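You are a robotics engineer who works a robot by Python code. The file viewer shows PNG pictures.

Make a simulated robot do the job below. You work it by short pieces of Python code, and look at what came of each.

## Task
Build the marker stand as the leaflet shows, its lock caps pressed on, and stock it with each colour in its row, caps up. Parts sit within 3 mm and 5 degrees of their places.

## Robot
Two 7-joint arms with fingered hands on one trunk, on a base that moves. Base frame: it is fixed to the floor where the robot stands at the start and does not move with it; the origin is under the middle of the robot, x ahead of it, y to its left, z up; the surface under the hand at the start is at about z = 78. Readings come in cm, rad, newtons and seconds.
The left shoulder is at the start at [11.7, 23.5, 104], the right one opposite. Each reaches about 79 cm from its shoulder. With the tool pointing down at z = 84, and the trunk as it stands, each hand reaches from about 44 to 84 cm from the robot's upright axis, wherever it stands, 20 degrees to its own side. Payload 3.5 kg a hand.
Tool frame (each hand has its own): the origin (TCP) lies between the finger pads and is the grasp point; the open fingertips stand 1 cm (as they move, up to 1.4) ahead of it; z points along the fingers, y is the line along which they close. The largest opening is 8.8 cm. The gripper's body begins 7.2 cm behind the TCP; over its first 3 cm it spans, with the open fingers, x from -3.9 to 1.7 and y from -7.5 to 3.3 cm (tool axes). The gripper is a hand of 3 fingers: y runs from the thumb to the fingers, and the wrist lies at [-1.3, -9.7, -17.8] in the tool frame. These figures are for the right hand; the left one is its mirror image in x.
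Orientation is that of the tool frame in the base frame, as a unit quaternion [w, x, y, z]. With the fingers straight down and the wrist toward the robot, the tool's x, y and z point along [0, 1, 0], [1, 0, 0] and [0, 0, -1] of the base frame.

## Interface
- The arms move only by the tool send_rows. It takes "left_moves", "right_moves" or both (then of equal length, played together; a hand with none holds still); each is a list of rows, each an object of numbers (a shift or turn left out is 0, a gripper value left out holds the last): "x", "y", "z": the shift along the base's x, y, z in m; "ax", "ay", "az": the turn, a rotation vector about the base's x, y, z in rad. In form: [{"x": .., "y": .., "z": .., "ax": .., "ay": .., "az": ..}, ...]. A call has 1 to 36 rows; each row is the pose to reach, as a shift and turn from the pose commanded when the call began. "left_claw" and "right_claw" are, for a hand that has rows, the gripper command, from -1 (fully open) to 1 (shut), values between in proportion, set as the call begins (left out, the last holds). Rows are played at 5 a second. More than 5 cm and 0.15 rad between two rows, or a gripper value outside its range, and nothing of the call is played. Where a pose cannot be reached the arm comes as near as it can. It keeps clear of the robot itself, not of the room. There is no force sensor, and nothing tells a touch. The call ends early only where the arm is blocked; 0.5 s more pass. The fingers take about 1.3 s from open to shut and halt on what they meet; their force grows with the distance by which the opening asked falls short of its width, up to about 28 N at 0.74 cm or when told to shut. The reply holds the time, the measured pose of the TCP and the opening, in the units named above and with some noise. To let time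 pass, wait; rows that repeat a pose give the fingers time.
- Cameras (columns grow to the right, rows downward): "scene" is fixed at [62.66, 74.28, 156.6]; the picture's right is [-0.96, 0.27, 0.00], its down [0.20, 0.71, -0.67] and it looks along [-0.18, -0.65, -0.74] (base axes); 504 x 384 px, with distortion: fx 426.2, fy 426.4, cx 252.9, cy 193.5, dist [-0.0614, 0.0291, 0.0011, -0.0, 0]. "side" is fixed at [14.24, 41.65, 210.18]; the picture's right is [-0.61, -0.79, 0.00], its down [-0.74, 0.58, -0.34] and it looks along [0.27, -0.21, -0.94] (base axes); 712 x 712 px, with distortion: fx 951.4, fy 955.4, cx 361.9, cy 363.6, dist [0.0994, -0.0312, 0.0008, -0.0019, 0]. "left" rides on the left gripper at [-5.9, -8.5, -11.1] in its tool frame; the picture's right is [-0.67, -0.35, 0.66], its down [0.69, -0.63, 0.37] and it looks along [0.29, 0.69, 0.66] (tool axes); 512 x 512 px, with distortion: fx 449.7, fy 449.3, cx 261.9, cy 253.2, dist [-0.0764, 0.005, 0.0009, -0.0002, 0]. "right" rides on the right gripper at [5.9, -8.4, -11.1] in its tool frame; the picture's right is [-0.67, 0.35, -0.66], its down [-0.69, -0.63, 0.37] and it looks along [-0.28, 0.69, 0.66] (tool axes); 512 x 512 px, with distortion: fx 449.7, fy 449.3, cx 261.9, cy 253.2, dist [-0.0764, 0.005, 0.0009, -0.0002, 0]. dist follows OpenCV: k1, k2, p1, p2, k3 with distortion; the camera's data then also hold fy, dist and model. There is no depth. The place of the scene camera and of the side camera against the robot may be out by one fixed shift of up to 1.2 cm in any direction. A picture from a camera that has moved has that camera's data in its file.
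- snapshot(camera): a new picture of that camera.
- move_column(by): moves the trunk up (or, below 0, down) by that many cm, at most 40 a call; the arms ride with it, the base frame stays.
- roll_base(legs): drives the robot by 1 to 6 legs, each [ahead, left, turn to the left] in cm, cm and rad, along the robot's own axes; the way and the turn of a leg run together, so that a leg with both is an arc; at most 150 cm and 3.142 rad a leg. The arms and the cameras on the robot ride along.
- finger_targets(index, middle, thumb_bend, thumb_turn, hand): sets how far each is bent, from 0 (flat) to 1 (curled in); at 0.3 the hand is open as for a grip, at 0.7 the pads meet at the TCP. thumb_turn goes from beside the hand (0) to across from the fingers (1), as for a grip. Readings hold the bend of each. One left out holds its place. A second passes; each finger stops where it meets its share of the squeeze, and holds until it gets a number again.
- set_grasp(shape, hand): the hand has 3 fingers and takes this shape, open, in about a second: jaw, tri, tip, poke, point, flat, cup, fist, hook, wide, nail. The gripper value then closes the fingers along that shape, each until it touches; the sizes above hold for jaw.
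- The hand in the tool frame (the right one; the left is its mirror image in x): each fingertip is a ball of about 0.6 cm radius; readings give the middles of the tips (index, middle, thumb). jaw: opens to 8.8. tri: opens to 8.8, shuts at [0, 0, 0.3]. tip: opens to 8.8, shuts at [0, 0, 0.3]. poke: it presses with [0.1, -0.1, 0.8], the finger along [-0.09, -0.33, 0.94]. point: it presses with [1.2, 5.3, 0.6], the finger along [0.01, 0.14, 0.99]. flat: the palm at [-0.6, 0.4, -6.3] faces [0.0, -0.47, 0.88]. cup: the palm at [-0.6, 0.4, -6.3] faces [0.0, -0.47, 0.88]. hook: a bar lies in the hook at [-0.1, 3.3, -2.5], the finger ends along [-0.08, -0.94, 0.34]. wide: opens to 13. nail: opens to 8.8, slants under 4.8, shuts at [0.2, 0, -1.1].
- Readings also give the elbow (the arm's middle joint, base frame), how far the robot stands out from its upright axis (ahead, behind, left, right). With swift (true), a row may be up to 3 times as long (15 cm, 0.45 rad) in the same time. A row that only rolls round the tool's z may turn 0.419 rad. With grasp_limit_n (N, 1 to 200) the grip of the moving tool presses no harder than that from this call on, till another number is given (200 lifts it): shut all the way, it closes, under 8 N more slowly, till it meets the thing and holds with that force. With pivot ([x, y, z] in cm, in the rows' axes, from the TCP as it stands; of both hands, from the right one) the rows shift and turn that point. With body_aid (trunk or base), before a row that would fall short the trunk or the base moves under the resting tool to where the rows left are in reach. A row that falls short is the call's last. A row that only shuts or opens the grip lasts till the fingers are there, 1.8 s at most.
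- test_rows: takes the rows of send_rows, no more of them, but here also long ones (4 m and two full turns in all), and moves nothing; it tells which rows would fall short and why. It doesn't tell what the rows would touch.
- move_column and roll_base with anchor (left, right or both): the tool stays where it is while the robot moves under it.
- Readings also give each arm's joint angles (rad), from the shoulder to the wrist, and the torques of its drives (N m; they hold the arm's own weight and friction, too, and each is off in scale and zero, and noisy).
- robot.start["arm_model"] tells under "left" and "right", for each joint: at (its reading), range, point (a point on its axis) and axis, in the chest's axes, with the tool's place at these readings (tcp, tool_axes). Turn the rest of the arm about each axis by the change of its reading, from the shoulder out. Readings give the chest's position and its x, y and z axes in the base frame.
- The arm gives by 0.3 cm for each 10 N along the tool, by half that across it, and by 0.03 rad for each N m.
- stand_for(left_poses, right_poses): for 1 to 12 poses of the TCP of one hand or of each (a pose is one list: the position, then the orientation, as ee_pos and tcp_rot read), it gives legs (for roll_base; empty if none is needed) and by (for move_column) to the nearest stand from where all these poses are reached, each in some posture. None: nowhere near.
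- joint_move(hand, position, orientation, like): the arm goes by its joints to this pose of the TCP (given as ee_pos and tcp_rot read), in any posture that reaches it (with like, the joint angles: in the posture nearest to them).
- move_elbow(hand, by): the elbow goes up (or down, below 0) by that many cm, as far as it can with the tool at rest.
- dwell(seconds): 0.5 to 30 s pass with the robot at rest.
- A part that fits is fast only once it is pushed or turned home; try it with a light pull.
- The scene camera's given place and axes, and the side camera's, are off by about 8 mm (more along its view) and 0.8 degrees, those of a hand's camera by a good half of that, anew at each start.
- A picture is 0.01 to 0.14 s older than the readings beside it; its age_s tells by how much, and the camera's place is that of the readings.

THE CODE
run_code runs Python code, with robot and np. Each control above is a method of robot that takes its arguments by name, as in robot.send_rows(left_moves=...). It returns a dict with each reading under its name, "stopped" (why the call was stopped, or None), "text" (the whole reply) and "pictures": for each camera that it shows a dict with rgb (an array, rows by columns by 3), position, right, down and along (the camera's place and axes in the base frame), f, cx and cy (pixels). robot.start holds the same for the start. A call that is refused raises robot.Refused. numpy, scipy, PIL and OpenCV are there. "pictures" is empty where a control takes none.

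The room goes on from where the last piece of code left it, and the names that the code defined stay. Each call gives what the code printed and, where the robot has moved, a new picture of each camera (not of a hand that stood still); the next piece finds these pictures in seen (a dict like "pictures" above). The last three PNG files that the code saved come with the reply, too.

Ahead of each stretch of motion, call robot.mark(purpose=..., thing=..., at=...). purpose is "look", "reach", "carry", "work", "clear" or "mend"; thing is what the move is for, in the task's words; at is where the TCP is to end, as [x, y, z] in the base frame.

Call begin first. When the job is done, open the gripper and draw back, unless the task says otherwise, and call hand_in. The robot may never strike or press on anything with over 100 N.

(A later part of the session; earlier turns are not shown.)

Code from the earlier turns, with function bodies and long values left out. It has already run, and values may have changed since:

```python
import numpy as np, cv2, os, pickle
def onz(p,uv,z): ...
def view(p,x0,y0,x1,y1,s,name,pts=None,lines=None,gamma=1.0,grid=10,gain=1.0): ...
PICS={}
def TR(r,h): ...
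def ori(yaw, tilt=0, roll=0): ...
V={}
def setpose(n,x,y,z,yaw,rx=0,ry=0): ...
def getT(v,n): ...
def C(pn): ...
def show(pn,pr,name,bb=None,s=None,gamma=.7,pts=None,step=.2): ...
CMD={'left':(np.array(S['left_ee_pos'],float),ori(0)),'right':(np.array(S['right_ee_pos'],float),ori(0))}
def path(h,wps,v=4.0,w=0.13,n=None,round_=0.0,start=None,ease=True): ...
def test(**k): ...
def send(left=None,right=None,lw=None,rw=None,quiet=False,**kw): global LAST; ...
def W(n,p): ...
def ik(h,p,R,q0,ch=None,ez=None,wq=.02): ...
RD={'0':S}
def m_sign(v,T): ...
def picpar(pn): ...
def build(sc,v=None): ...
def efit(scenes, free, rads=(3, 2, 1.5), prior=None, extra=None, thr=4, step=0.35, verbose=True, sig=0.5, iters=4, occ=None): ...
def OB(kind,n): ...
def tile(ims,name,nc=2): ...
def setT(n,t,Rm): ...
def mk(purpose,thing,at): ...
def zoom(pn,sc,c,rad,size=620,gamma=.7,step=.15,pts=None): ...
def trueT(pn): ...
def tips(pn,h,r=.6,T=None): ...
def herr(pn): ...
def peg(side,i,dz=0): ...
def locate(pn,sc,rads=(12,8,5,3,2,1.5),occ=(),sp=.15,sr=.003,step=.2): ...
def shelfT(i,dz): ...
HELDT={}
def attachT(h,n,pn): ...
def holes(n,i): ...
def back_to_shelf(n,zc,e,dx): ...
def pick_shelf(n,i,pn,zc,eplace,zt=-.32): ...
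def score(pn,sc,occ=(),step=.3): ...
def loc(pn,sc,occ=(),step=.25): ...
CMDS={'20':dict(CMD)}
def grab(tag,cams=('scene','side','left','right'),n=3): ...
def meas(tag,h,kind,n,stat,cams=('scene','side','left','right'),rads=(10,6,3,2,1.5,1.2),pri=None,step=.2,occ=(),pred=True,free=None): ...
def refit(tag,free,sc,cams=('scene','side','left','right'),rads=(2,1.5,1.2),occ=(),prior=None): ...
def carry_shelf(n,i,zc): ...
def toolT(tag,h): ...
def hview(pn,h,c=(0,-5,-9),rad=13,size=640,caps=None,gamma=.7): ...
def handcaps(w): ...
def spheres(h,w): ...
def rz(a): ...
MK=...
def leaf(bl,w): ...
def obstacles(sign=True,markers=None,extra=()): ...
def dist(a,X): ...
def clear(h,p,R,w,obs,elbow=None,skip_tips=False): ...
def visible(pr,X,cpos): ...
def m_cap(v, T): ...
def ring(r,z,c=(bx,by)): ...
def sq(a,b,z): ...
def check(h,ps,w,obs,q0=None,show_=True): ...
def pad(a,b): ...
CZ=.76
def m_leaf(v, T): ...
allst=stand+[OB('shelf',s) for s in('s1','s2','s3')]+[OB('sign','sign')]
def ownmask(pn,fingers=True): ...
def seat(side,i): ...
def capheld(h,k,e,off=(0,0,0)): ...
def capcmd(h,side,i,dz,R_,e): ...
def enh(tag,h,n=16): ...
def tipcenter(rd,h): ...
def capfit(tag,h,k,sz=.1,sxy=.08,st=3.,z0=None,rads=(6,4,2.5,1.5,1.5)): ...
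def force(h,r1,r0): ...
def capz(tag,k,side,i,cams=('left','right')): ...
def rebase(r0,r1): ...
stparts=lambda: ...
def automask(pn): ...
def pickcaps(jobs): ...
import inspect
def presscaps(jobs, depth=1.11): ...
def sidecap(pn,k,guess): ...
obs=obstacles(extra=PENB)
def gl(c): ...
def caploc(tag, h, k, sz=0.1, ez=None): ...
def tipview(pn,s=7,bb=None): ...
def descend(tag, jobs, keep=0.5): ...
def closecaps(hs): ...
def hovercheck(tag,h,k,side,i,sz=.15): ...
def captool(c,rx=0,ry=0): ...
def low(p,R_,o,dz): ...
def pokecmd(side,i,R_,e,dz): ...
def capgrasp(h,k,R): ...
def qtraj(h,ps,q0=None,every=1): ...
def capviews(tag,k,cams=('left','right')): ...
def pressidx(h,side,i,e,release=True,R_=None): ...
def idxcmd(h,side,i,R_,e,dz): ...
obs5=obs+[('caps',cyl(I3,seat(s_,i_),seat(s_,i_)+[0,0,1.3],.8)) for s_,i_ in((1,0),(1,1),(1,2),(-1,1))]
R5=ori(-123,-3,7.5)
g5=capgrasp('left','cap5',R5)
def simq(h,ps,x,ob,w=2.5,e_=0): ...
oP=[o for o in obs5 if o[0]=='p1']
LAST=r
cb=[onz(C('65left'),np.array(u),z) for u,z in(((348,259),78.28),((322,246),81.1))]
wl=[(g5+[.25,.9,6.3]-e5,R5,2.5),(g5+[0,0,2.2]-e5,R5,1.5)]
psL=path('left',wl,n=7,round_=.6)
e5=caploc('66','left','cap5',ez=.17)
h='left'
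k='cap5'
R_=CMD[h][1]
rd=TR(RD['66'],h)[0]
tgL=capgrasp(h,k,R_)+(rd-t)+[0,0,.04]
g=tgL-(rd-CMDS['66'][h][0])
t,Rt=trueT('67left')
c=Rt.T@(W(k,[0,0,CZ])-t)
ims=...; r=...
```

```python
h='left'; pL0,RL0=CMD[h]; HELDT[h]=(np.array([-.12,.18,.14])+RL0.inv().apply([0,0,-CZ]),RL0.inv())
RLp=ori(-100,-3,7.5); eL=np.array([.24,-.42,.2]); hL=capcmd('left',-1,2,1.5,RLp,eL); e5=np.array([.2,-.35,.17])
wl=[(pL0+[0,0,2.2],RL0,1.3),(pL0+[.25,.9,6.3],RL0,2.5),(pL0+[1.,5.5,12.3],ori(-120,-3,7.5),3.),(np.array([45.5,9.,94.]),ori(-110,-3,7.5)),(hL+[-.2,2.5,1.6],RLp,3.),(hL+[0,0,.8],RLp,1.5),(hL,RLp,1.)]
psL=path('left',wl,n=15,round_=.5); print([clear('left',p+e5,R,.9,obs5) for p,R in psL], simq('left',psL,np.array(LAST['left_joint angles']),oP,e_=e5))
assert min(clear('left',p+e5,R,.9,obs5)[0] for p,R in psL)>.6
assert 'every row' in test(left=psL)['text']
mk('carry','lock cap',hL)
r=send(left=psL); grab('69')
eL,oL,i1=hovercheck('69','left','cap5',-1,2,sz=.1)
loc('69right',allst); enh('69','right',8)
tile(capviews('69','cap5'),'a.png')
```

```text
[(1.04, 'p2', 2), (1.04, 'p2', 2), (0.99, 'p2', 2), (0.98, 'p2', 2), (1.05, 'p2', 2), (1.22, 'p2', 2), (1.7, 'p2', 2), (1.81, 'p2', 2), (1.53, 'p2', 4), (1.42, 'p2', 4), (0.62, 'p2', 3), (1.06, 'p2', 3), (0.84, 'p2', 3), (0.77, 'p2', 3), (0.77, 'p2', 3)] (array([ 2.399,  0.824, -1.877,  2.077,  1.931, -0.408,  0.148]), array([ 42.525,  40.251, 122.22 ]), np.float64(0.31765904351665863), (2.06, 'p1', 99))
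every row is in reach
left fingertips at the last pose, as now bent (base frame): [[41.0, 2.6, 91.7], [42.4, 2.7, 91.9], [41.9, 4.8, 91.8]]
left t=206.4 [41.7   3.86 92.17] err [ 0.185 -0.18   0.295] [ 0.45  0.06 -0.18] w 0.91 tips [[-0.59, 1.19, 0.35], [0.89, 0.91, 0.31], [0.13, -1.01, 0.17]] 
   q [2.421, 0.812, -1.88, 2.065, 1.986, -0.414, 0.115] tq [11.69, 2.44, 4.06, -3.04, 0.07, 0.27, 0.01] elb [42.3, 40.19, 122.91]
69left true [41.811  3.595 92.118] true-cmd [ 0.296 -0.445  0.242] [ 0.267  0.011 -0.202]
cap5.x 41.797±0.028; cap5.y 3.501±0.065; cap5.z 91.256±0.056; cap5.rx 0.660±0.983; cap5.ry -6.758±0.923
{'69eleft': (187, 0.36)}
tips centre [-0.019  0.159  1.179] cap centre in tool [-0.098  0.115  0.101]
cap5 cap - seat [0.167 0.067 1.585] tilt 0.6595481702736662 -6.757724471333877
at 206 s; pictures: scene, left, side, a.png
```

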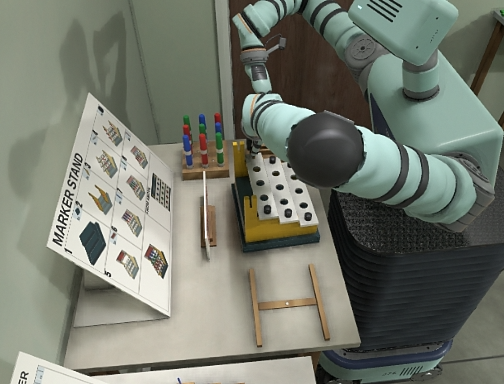

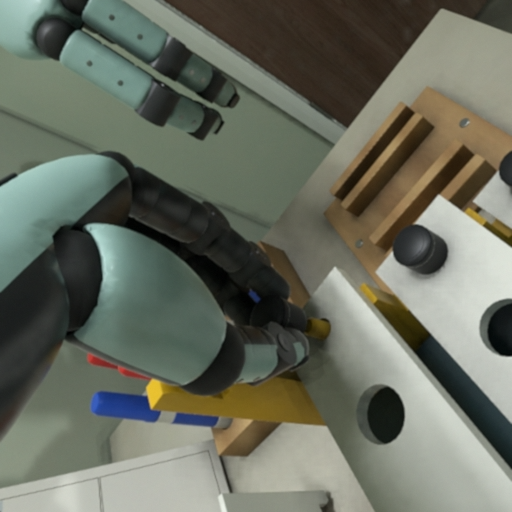

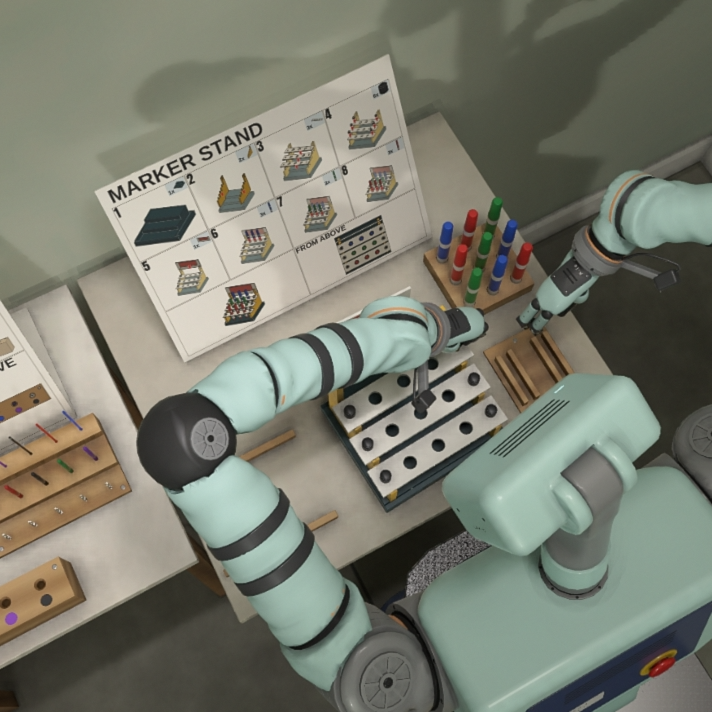

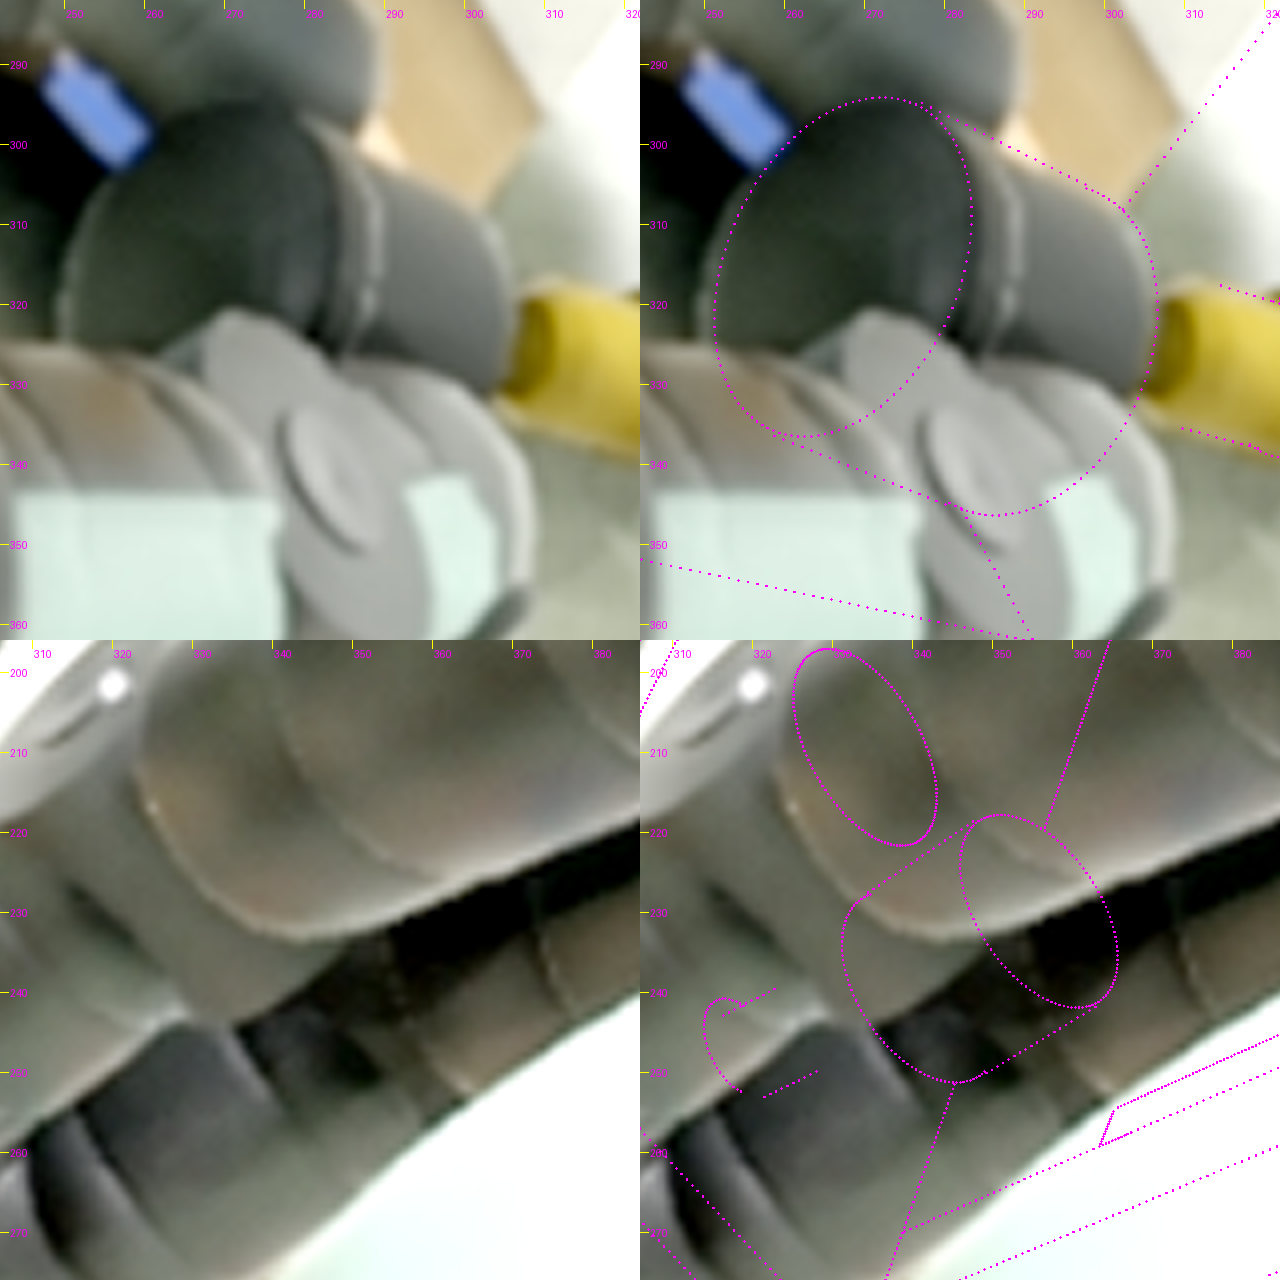

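```python
Rn=ori(-100,-1.5,.3); g=capcmd('left',-1,2,1.3,Rn,eL); print(clear('left',g+eL,Rn,.9,obs5))
r=send(left=path('left',[(g,Rn,.5)],n=2)); grab('70',('left',))
eL,oL,i1=hovercheck('70','left','cap5',-1,2,sz=.08); tile(capviews('70','cap5',('left',)),'a.png')
```

```text
(0.81, 'p2', 3)
left t=207.2 [41.64  3.83 91.85] err [ 0.196 -0.124  0.264] [ 0.36 -0.2   0.24] w 0.91 tips [[-0.59, 1.19, 0.35], [0.89, 0.91, 0.31], [0.13, -1.01, 0.17]] 
   q [2.306, 0.813, -1.77, 1.986, 2.218, -0.576, -0.003] tq [12.74, 3.35, 4.45, -2.42, -0.01, 0.35, 0.07] elb [43.73, 40.64, 119.84]
70left true [41.717  3.635 91.763] true-cmd [ 0.274 -0.319  0.177] [ 0.121 -0.249  0.224]
cap5.x 41.665±0.020; cap5.y 3.522±0.056; cap5.z 90.951±0.054; cap5.rx -0.678±0.965; cap5.ry -2.176±0.801
{'70eleft': (190, 0.37)}
tips centre [-0.019  0.159  1.179] cap centre in tool [-0.063  0.116  0.054]
cap5 cap - seat [0.033 0.073 1.281] tilt -0.6777315565529063 -2.1756673882195714
at 207 s; pictures: scene, left, side, a.png
```

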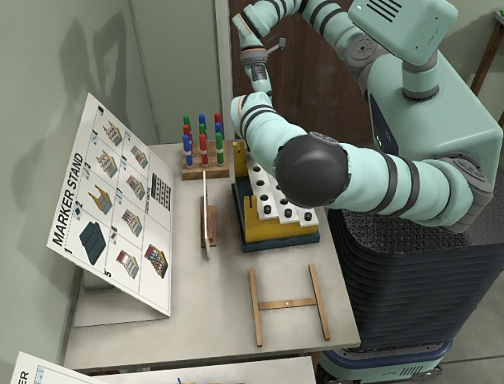

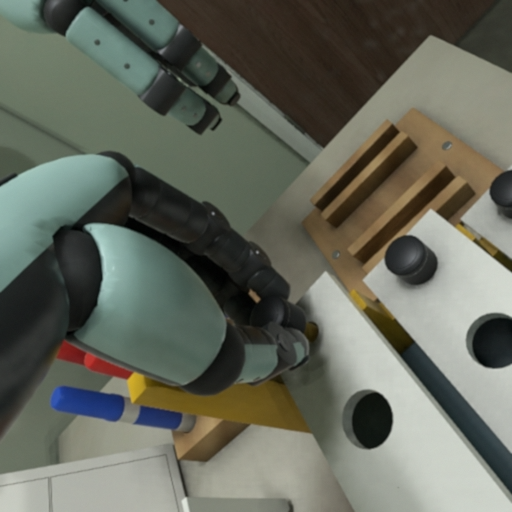

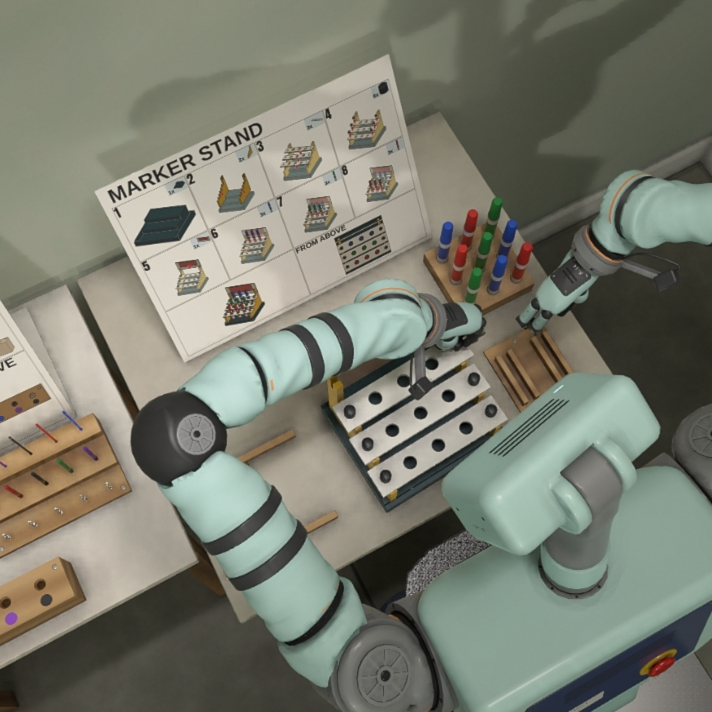

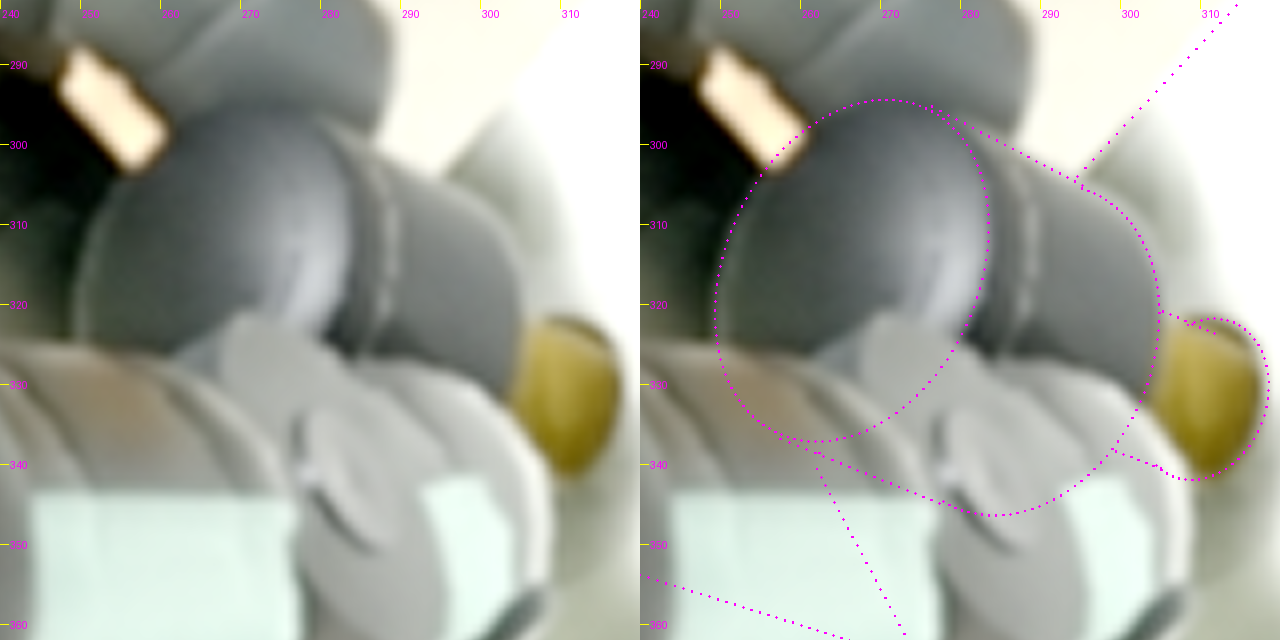

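```python
pL0,RL0=CMD['left']; oL=oL*[1,.7,1]
r=send(left=low(pL0,RL0,oL,.2)); F=force('left',r,RD['70']); print(F)
grab('71',('left',),n=2); loc('71left',allst); eL=herr('71left'); enh('71','left',8); setpose('cap5',*(seat(-1,2)+[0,0,.2]),0); ims=capviews('71','cap5',('left',))
if abs(F[2])<2.5 and r['left_grip_width']>.6 and abs(eL[2]-.177)<.15:
    r0,r=pressidx('left',-1,2,eL+[0,0,.15]); grab('72',('left',),n=2); ims+=[view(C('72left'),200,230,360,390,4,None,gamma=.5,grid=50)]
tile(ims,'a.png')
```

```text
left t=208.2 [41.64  3.71 90.58] err [ 0.238 -0.196  0.075] [ 0.37 -0.09  0.13] w 0.99 tips [[-0.59, 1.19, 0.35], [0.89, 0.91, 0.31], [-0.1, -1.0, 0.16]] 
   q [2.295, 0.799, -1.789, 1.993, 2.171, -0.541, 0.01] tq [12.64, 2.23, 4.47, -1.79, 0.23, 0.32, 0.07] elb [43.97, 40.02, 119.9]
[1.6 0.2 1.1]
71left true [41.654  3.559 90.67 ] true-cmd [ 0.252 -0.347  0.165] [-0.037 -0.304  0.23 ]
clearance (0.96, 's3', 6)
left t=211.2 [40.94  5.66 92.09] err [ 0.143 -0.264  0.271] [ 0.37 -0.09  0.13] w 2.58 tips [[-0.49, 1.83, 0.27], [0.83, 1.87, 0.25], [-0.02, -1.96, 0.34]] 
   q [2.306, 0.874, -1.782, 2.059, 2.187, -0.562, 0.01] tq [12.05, 2.1, 4.64, -2.9, 0.11, 0.2, 0.08] elb [43.54, 42.45, 120.5]
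left t=212.6 [40.99  5.63 91.48] err [ 0.193 -0.294  1.061] [-0.72 -0.69  0.14] w 2.67 tips [[-0.49, 1.83, 0.27], [0.85, 1.66, 0.14], [-0.02, -1.96, 0.34]] 
   q [2.295, 0.869, -1.792, 2.065, 2.14, -0.525, 0.017] tq [4.43, -1.25, -3.72, 0.63, -0.17, -2.31, -0.05] elb [43.63, 42.32, 120.29]
force [-0.  -3.3 22.1]
at 213 s; pictures: scene, left, side, a.png
```

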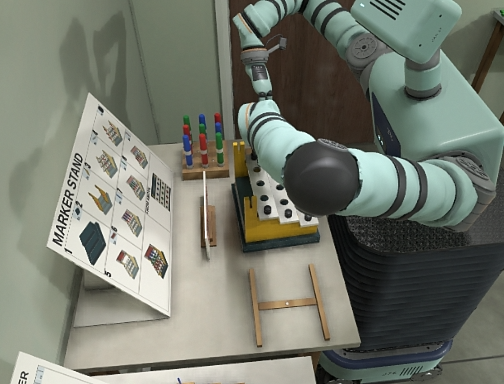

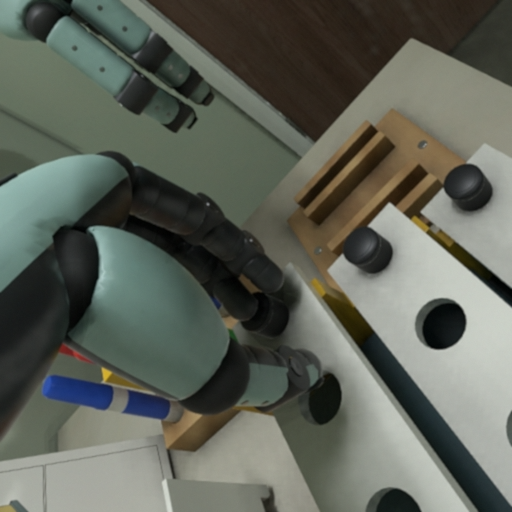

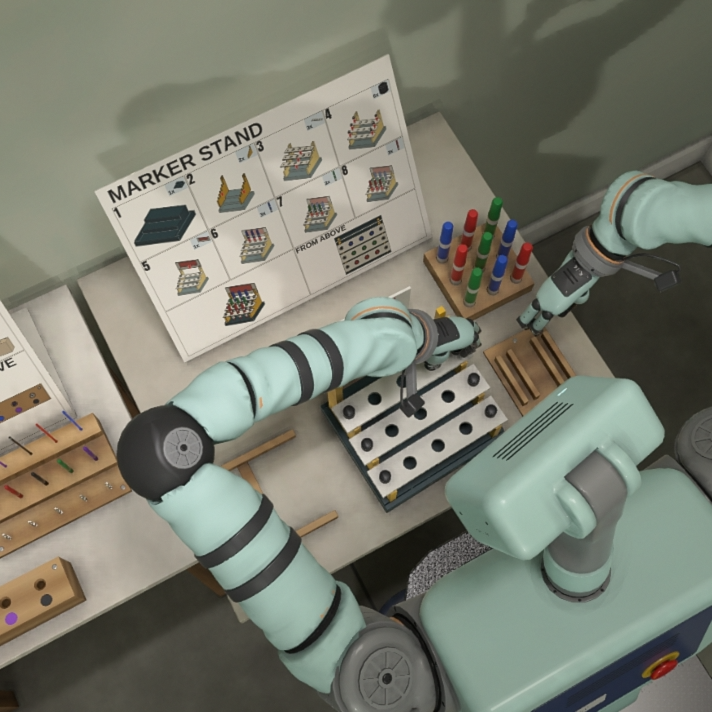

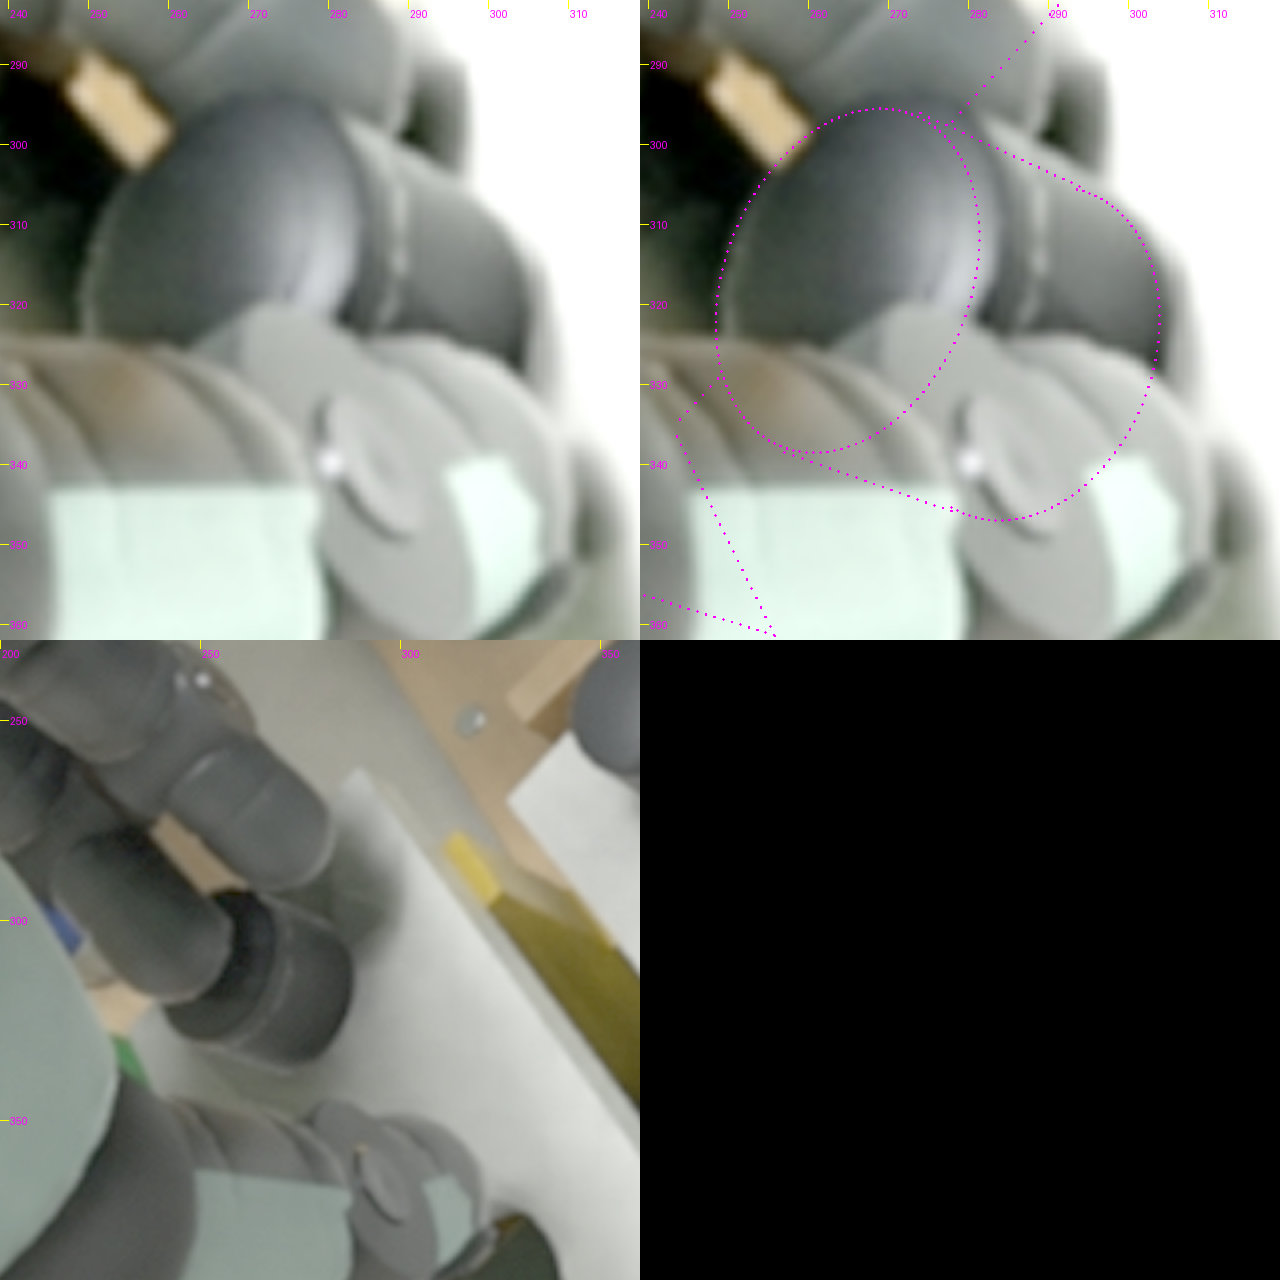

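```python
r=send(left=[(CMD['left'][0]-[0,0,.22],CMD['left'][1])]*2); print(force('left',r,r0))
setpose('cap5',*seat(-1,2),0)
pL0,RL0=CMD['left']; RLp=ori(-98); eL=np.array([.21,-.47,.27]); top=idxcmd('left',1,2,RLp,eL,.35)
psL=path('left',[(pL0+[0,0,2.6],RL0,1.5),(top+[0,-2,1.],RLp),(top+[0,0,.6],RLp,2.),(top,RLp,.8)],n=9,round_=.4)
print([clear('left',p+eL,R,2.7,obs5) for p,R in psL]); qtraj('left',psL); test(left=psL);
```

```text
left t=213.5 [40.82  5.5  91.6 ] err [ 0.023 -0.424  1.401] [-1.06 -0.66  0.25] w 2.56 tips [[-0.49, 1.83, 0.27], [0.89, 1.73, 0.24], [-0.02, -1.96, 0.34]] 
   q [2.293, 0.871, -1.789, 2.063, 2.138, -0.522, 0.016] tq [2.06, -2.84, -5.53, 1.31, -0.27, -2.62, -0.09] elb [43.44, 42.29, 120.11]
[-0.  -0.7 29.4]
[(0.48, 's3', 6), (1.63, 'p2', 3), (1.52, 'p2', 4), (2.46, 's3', 6), (2.5, 's3', 6), (0.54, 'caps', 6), (0.72, 'caps', 3), (-0.12, 'caps', 3), (-0.48, 'caps', 3)]
0 [40.8  5.9 90.9] 0.00 [ 2.26  0.87 -1.79  2.05  2.16 -0.54 -0.01] [ 43.6  42.2 119.5]
1 [40.8  5.9 92.2] 0.00 [ 2.27  0.88 -1.76  2.04  2.2  -0.58 -0.02] [ 43.3  42.6 120. ]
2 [41.   8.1 92.8] 0.00 [ 2.27  0.96 -1.76  2.09  2.23 -0.61 -0.04] [ 42.8  44.8 120. ]
3 [41.5 11.7 92.8] 0.00 [ 2.25  1.08 -1.76  2.16  2.25 -0.65 -0.09] [ 41.9  48.5 119.6]
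4 [41.9 15.3 92.9] 0.00 [ 2.23  1.21 -1.76  2.22  2.29 -0.7  -0.16] [ 40.6  52.  119. ]
5 [42.3 18.9 92.9] 0.00 [ 2.2   1.33 -1.76  2.26  2.35 -0.77 -0.23] [ 38.8  55.4 118.2]
6 [42.6 21.7 92.8] 0.00 [ 2.18  1.43 -1.77  2.28  2.39 -0.81 -0.3 ] [ 37.1  57.8 117.5]
7 [42.6 22.8 92.3] 0.00 [ 2.17  1.47 -1.77  2.3   2.39 -0.82 -0.33] [ 36.5  58.7 117.1]
8 [42.6 22.9 91.9] 0.00 [ 2.16  1.47 -1.78  2.3   2.38 -0.81 -0.33] [ 36.5  58.7 117. ]
every row is in reach
left fingertips at the last pose, as now bent (base frame): [[42.0, 20.8, 91.8], [43.4, 20.8, 91.9], [43.0, 24.6, 91.8]]
at 214 s; pictures: scene, side
```

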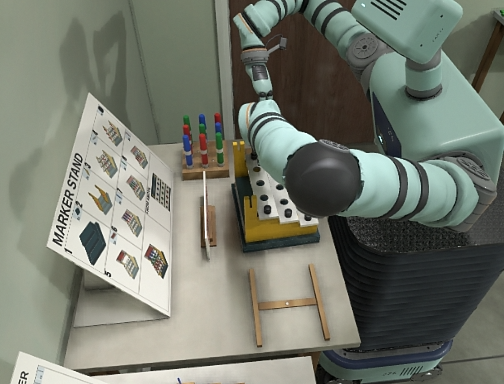

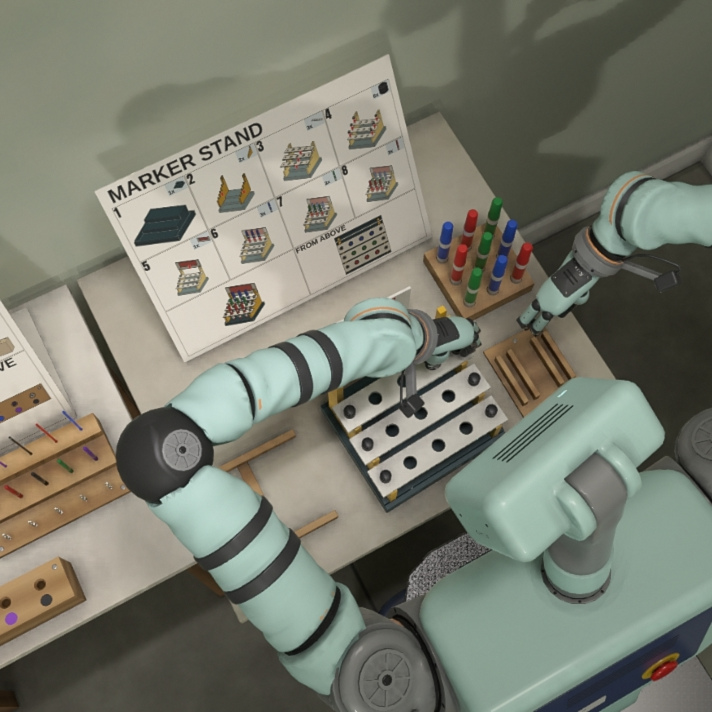

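```python
mk('reach','lock cap',top)
r0=send(left=psL); grab('73',('left',),n=2); loc('73left',allst); eL=herr('73left')
capz('73','cap2',1,2,('left',)); t,Rt=trueT('73left'); d=t+Rt@[.9,1.88,.3]-seat(1,2); print('tip over cap',d)
ims=[zoom('73left',[OB('cap','cap2')],W('cap2',[0,0,.6]),2.5,gamma=.5)]
mk('work','lock cap',top-[0,0,1.6])
g=top-[d[0],d[1],0]*(np.linalg.norm(d[:2])>.12)*np.ones(3) if np.linalg.norm(d[:2])>.12 else top
q_=path('left',[(g-[0,0,.3],RLp,.4),(g-[0,0,1.62+(d[2]-2.2)],RLp,.4)],n=5); r=send(left=q_+[q_[-1]]); print(force('left',r,r0))
grab('74',('left',),n=2); loc('74left',allst); capz('74','cap2',1,2,('left',))
tile(ims+[zoom('74left',[OB('cap','cap2')],W('cap2',[0,0,.6]),2.5,gamma=.5)],'a.png')
```

```text
left t=216.5 [42.92 22.81 92.16] err [ 0.366 -0.059  0.239] [ 0.12  0.11 -0.14] w 2.72 tips [[-0.49, 1.83, 0.27], [0.87, 2.03, 0.35], [-0.02, -1.96, 0.34]] 
   q [2.206, 1.482, -1.773, 2.314, 2.398, -0.834, -0.304] tq [9.15, -0.65, 4.15, -2.34, 0.14, 0.28, 0.05] elb [36.77, 58.86, 116.96]
73left true [42.939 22.441 92.222] true-cmd [ 0.385 -0.427  0.301] [ 0.261  0.329 -0.209]
73 cap2 cap-seat [ 0.016 -0.057  0.102]
tip over cap [0.149 0.135 2.238]
Traceback (most recent call last):
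  File "code135", line 6, in <module>
    g=top-[d[0],d[1],0]*(np.linalg.norm(d[:2])>.12)*np.ones(3) if np.linalg.norm(d[:2])>.12 else top
          ~~~~~~~~~~~~~^^~~~~~~~~~~~~~~~~~~~~~~~~~~
TypeError: can't multiply sequence by non-int of type 'numpy.bool'
at 217 s; pictures: scene, left, side
```

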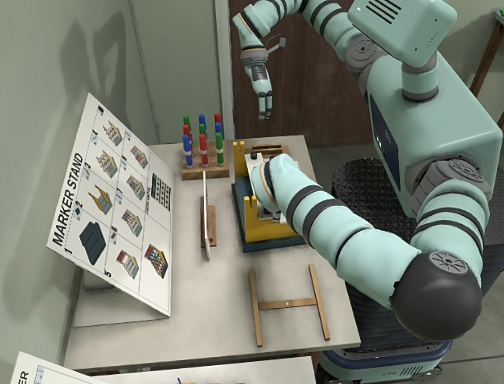

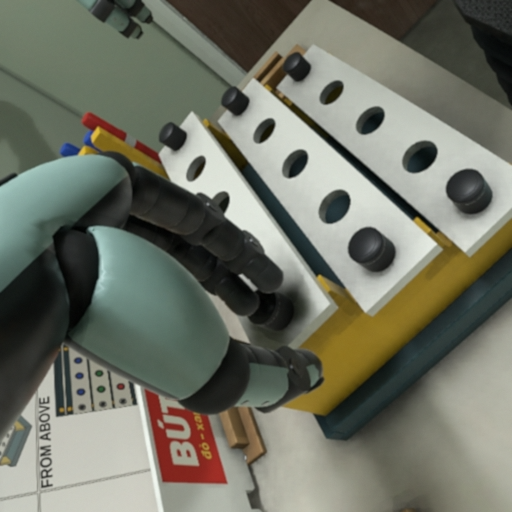

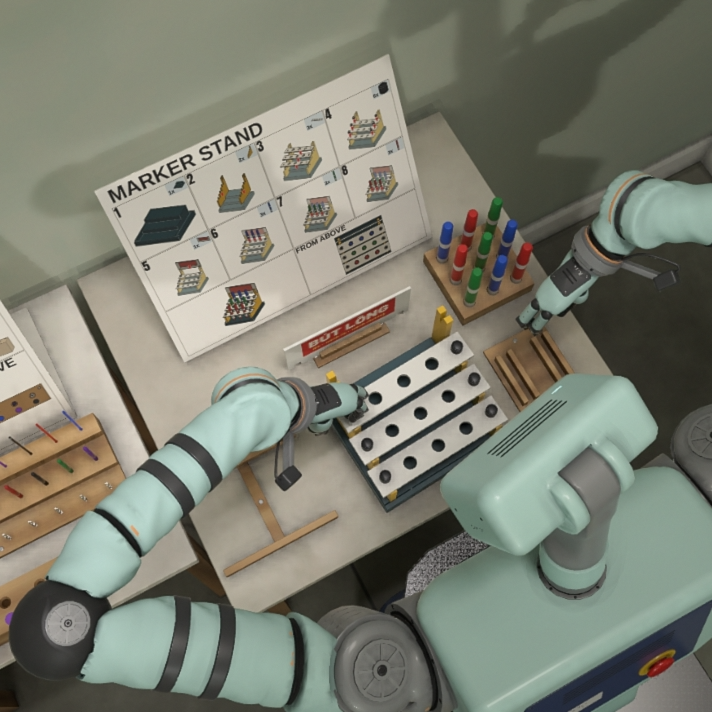

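```python
g=top-np.array([d[0],d[1],0])
q_=path('left',[(g-[0,0,.3],RLp,.4),(g-[0,0,1.62],RLp,.4)],n=5); r=send(left=q_+[q_[-1]]); print(force('left',r,r0))
grab('74',('left',),n=2); loc('74left',allst); capz('74','cap2',1,2,('left',))
tile(ims+[zoom('74left',[OB('cap','cap2')],W('cap2',[0,0,.6]),2.5,gamma=.5)],'a.png')
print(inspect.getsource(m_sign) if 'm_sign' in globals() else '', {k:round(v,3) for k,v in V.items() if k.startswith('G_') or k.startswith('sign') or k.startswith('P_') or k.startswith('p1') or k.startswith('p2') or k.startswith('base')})
```

```text
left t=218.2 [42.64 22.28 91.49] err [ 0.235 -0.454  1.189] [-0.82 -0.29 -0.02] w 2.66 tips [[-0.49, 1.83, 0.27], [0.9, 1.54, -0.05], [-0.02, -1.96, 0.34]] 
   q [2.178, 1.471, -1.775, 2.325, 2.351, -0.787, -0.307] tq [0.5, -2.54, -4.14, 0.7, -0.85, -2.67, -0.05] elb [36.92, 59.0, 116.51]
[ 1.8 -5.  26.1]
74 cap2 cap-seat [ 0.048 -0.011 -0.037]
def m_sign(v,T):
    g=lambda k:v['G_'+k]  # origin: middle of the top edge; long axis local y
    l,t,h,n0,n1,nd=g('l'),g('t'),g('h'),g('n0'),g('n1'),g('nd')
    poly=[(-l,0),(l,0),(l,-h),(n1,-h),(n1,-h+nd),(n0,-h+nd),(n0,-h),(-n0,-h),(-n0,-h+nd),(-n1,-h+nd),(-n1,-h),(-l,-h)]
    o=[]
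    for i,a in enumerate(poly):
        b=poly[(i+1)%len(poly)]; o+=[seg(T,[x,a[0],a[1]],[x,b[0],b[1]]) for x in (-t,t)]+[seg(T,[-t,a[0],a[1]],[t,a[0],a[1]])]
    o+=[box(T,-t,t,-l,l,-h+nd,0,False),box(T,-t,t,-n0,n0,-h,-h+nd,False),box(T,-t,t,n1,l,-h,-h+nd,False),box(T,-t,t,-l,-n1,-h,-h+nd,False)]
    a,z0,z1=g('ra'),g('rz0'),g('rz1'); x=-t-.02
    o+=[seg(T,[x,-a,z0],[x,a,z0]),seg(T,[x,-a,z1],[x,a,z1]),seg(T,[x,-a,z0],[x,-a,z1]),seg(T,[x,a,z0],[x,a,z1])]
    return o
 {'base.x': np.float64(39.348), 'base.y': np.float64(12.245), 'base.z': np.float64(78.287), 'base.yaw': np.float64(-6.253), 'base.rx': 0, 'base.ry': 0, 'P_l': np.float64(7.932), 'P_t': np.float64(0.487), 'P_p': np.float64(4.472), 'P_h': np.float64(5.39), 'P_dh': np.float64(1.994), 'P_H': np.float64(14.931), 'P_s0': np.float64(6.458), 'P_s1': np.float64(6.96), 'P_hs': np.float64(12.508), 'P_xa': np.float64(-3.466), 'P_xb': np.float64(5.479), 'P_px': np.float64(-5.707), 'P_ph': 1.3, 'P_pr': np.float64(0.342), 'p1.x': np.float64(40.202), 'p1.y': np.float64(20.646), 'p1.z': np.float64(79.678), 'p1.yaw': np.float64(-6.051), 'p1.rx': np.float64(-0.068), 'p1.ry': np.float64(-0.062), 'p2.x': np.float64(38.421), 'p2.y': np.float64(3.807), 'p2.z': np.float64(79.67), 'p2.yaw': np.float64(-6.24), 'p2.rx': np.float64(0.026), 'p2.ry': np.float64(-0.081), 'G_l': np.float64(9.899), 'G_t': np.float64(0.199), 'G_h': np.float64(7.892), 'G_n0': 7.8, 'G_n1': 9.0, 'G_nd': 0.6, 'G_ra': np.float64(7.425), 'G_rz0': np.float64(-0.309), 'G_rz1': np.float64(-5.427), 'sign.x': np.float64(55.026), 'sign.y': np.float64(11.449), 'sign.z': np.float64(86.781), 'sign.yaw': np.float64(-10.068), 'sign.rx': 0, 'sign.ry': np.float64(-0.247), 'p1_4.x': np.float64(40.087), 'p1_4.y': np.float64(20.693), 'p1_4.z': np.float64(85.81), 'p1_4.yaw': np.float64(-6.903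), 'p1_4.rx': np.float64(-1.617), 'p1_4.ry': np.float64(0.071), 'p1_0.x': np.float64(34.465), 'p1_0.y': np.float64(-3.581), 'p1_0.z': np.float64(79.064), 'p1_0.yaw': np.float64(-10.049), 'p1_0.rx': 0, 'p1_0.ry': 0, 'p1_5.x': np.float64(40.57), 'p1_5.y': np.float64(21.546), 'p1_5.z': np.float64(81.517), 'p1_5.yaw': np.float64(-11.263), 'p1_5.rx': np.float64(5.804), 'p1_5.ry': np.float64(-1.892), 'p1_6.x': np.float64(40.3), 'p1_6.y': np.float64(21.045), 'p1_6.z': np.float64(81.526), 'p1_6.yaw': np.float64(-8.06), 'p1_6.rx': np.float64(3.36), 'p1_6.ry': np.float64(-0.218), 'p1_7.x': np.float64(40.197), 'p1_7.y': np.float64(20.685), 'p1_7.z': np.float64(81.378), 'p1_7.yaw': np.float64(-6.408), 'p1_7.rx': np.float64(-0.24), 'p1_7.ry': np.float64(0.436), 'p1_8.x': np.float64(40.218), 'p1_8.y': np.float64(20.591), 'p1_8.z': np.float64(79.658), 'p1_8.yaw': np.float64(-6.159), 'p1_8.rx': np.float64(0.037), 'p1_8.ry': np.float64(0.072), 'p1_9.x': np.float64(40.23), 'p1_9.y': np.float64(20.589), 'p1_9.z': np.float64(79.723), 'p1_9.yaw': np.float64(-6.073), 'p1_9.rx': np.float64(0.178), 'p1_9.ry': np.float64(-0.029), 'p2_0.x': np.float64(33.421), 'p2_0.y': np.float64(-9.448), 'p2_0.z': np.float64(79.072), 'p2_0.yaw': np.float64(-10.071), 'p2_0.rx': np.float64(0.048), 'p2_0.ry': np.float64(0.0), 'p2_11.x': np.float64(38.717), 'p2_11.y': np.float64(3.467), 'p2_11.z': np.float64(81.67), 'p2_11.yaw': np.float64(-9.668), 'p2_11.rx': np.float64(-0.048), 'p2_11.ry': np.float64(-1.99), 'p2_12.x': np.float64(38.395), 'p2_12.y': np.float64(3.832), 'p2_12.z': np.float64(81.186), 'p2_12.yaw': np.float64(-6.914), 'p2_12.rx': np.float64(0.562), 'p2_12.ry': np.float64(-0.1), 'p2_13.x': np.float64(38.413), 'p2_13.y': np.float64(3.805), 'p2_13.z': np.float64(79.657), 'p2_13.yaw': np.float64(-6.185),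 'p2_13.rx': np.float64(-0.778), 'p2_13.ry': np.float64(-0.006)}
at 218 s; pictures: scene, left, side, a.png
```

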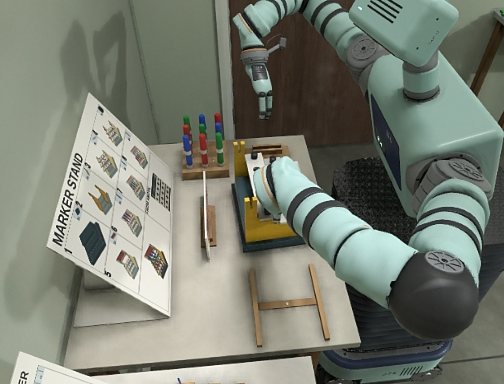

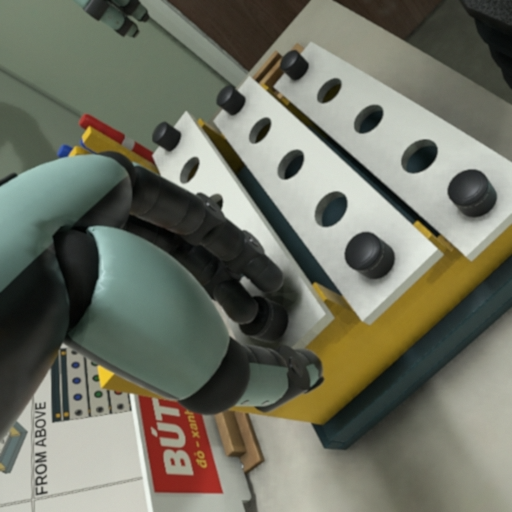

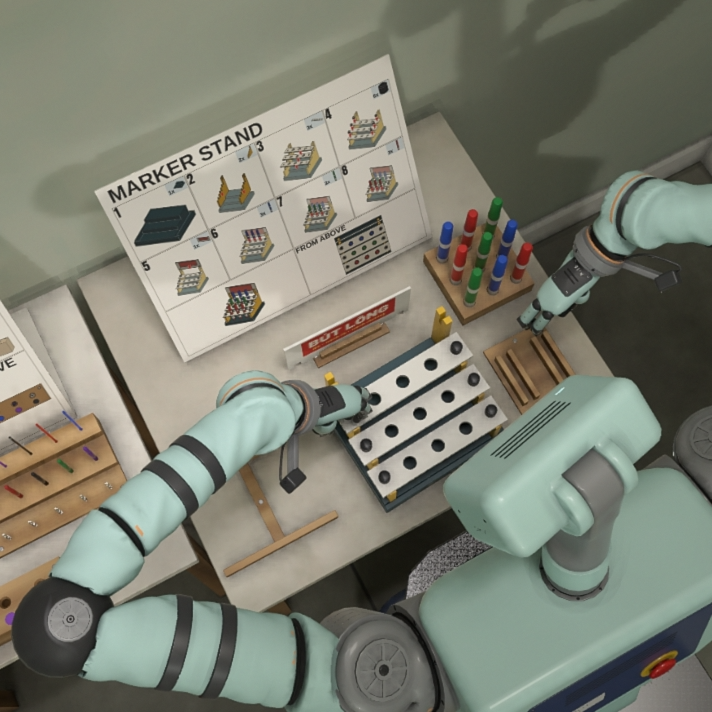

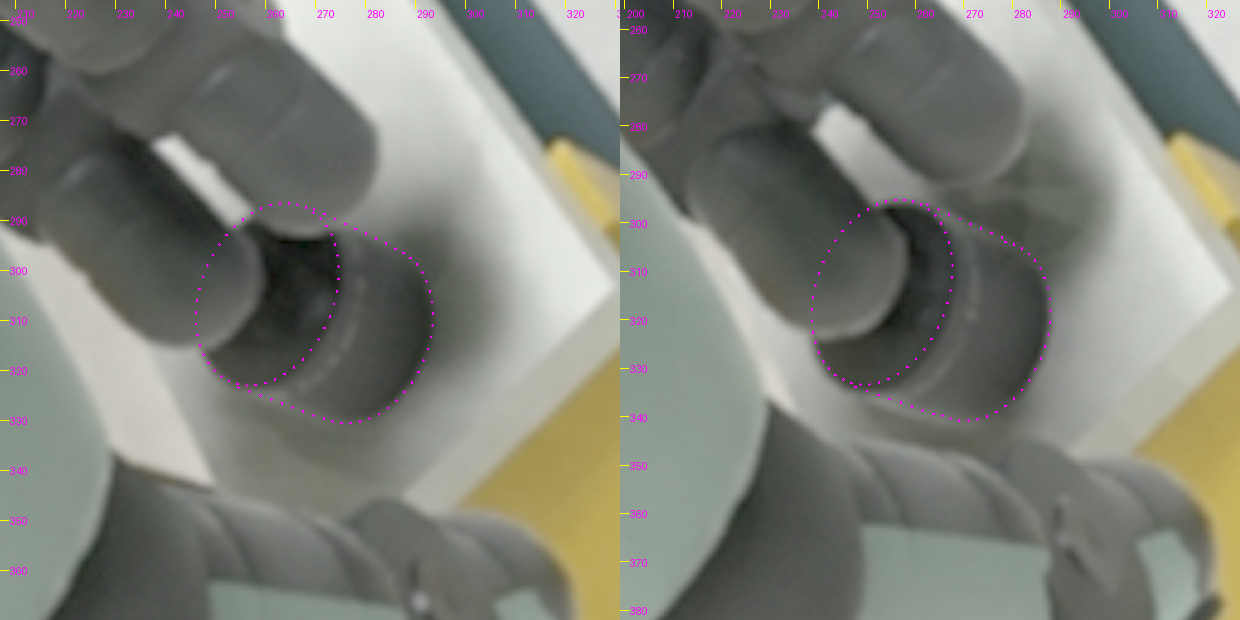

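```python
setpose('cap2',*seat(1,2),0)
SG=[OB('sign','sign')]
pn='56right'; 
ims=[zoom('56right',SG,W('sign',[0,-8.4,-7.5]),2.5,gamma=.6,step=.05),zoom('65left',SG,W('sign',[0,-8.4,-7.5]),2.5,gamma=.6,step=.05),zoom('73left',SG,W('sign',[0,8.4,-7.5]),2.5,gamma=.6,step=.05),zoom('51side',SG,W('sign',[0,-8.4,-7.5]),3,gamma=.6,step=.1)]
tile(ims,'a.png')
def signseat(dz=0):
    a=W('p1',[(V['P_s0']+V['P_s1'])/2,0,V['P_hs']]); b=W('p2',[(V['P_s0']+V['P_s1'])/2,0,V['P_hs']]); d=a-b
    return (a+b)/2+[0,0,V['G_h']-V['G_nd']+dz], np.degrees(np.arctan2(-d[0],d[1])), np.linalg.norm(d)
print(signseat())
obsS=[o for o in obs if o[0]!='sign']
for h in('left','right'):
    q=np.array(LAST[h+'_joint angles'])
    for nm,p_,y in(('pick',W('sign',[0,0,-1.2]),-10.07),('high',signseat(4)[0]-[0,0,1.2],-6.1),('seat',signseat()[0]-[0,0,1.2],-6.1)):
        x,e,pts=ik(h,p_,ori(y),q,wq=.02); q=x; print(h,nm,p_.round(1),'%.2f'%e,x.round(2),pts[3].round(1),clear(h,p_,ori(y),2.5,obsS,elbow=pts[3]))
```

```text
(array([45.967, 11.514, 99.483]), np.float64(-6.0514052743346065), np.float64(16.974721142671957))
left pick [55.  11.4 85.6] 0.00 [ 2.2   0.78 -1.86  1.96  1.49 -1.31  2.2 ] [ 45.1  39.8 116.8] (2.92, 'p2', 14)
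left high [ 46.   11.5 102.3] 0.00 [ 2.66  0.88 -1.74  2.09  2.1  -1.54  2.24] [ 37.2  41.4 128. ] (9.65, 'p1', 3)
left seat [46.  11.5 98.3] 0.00 [ 2.59  0.85 -1.77  2.15  1.97 -1.49  2.33] [ 38.7  40.4 126.7] (7.29, 'p1', 3)
right pick [55.  11.4 85.6] 0.00 [ 1.75  0.58 -1.28  1.81  1.52 -1.93  2.22] [ 38.1 -15.9 103.6] (1.33, 'p1', 14)
right high [ 46.   11.5 102.3] 0.00 [ 2.2   0.78 -1.21  2.03  2.1  -2.04  2.35] [ 34.3 -17.4 118.2] (9.66, 'p2', 3)
right seat [46.  11.5 98.3] 0.00 [ 2.13  0.75 -1.25  2.09  1.99 -2.02  2.4 ] [ 35.3 -17.5 115.9] (7.29, 'p2', 3)
at 218 s; pictures: a.png
```

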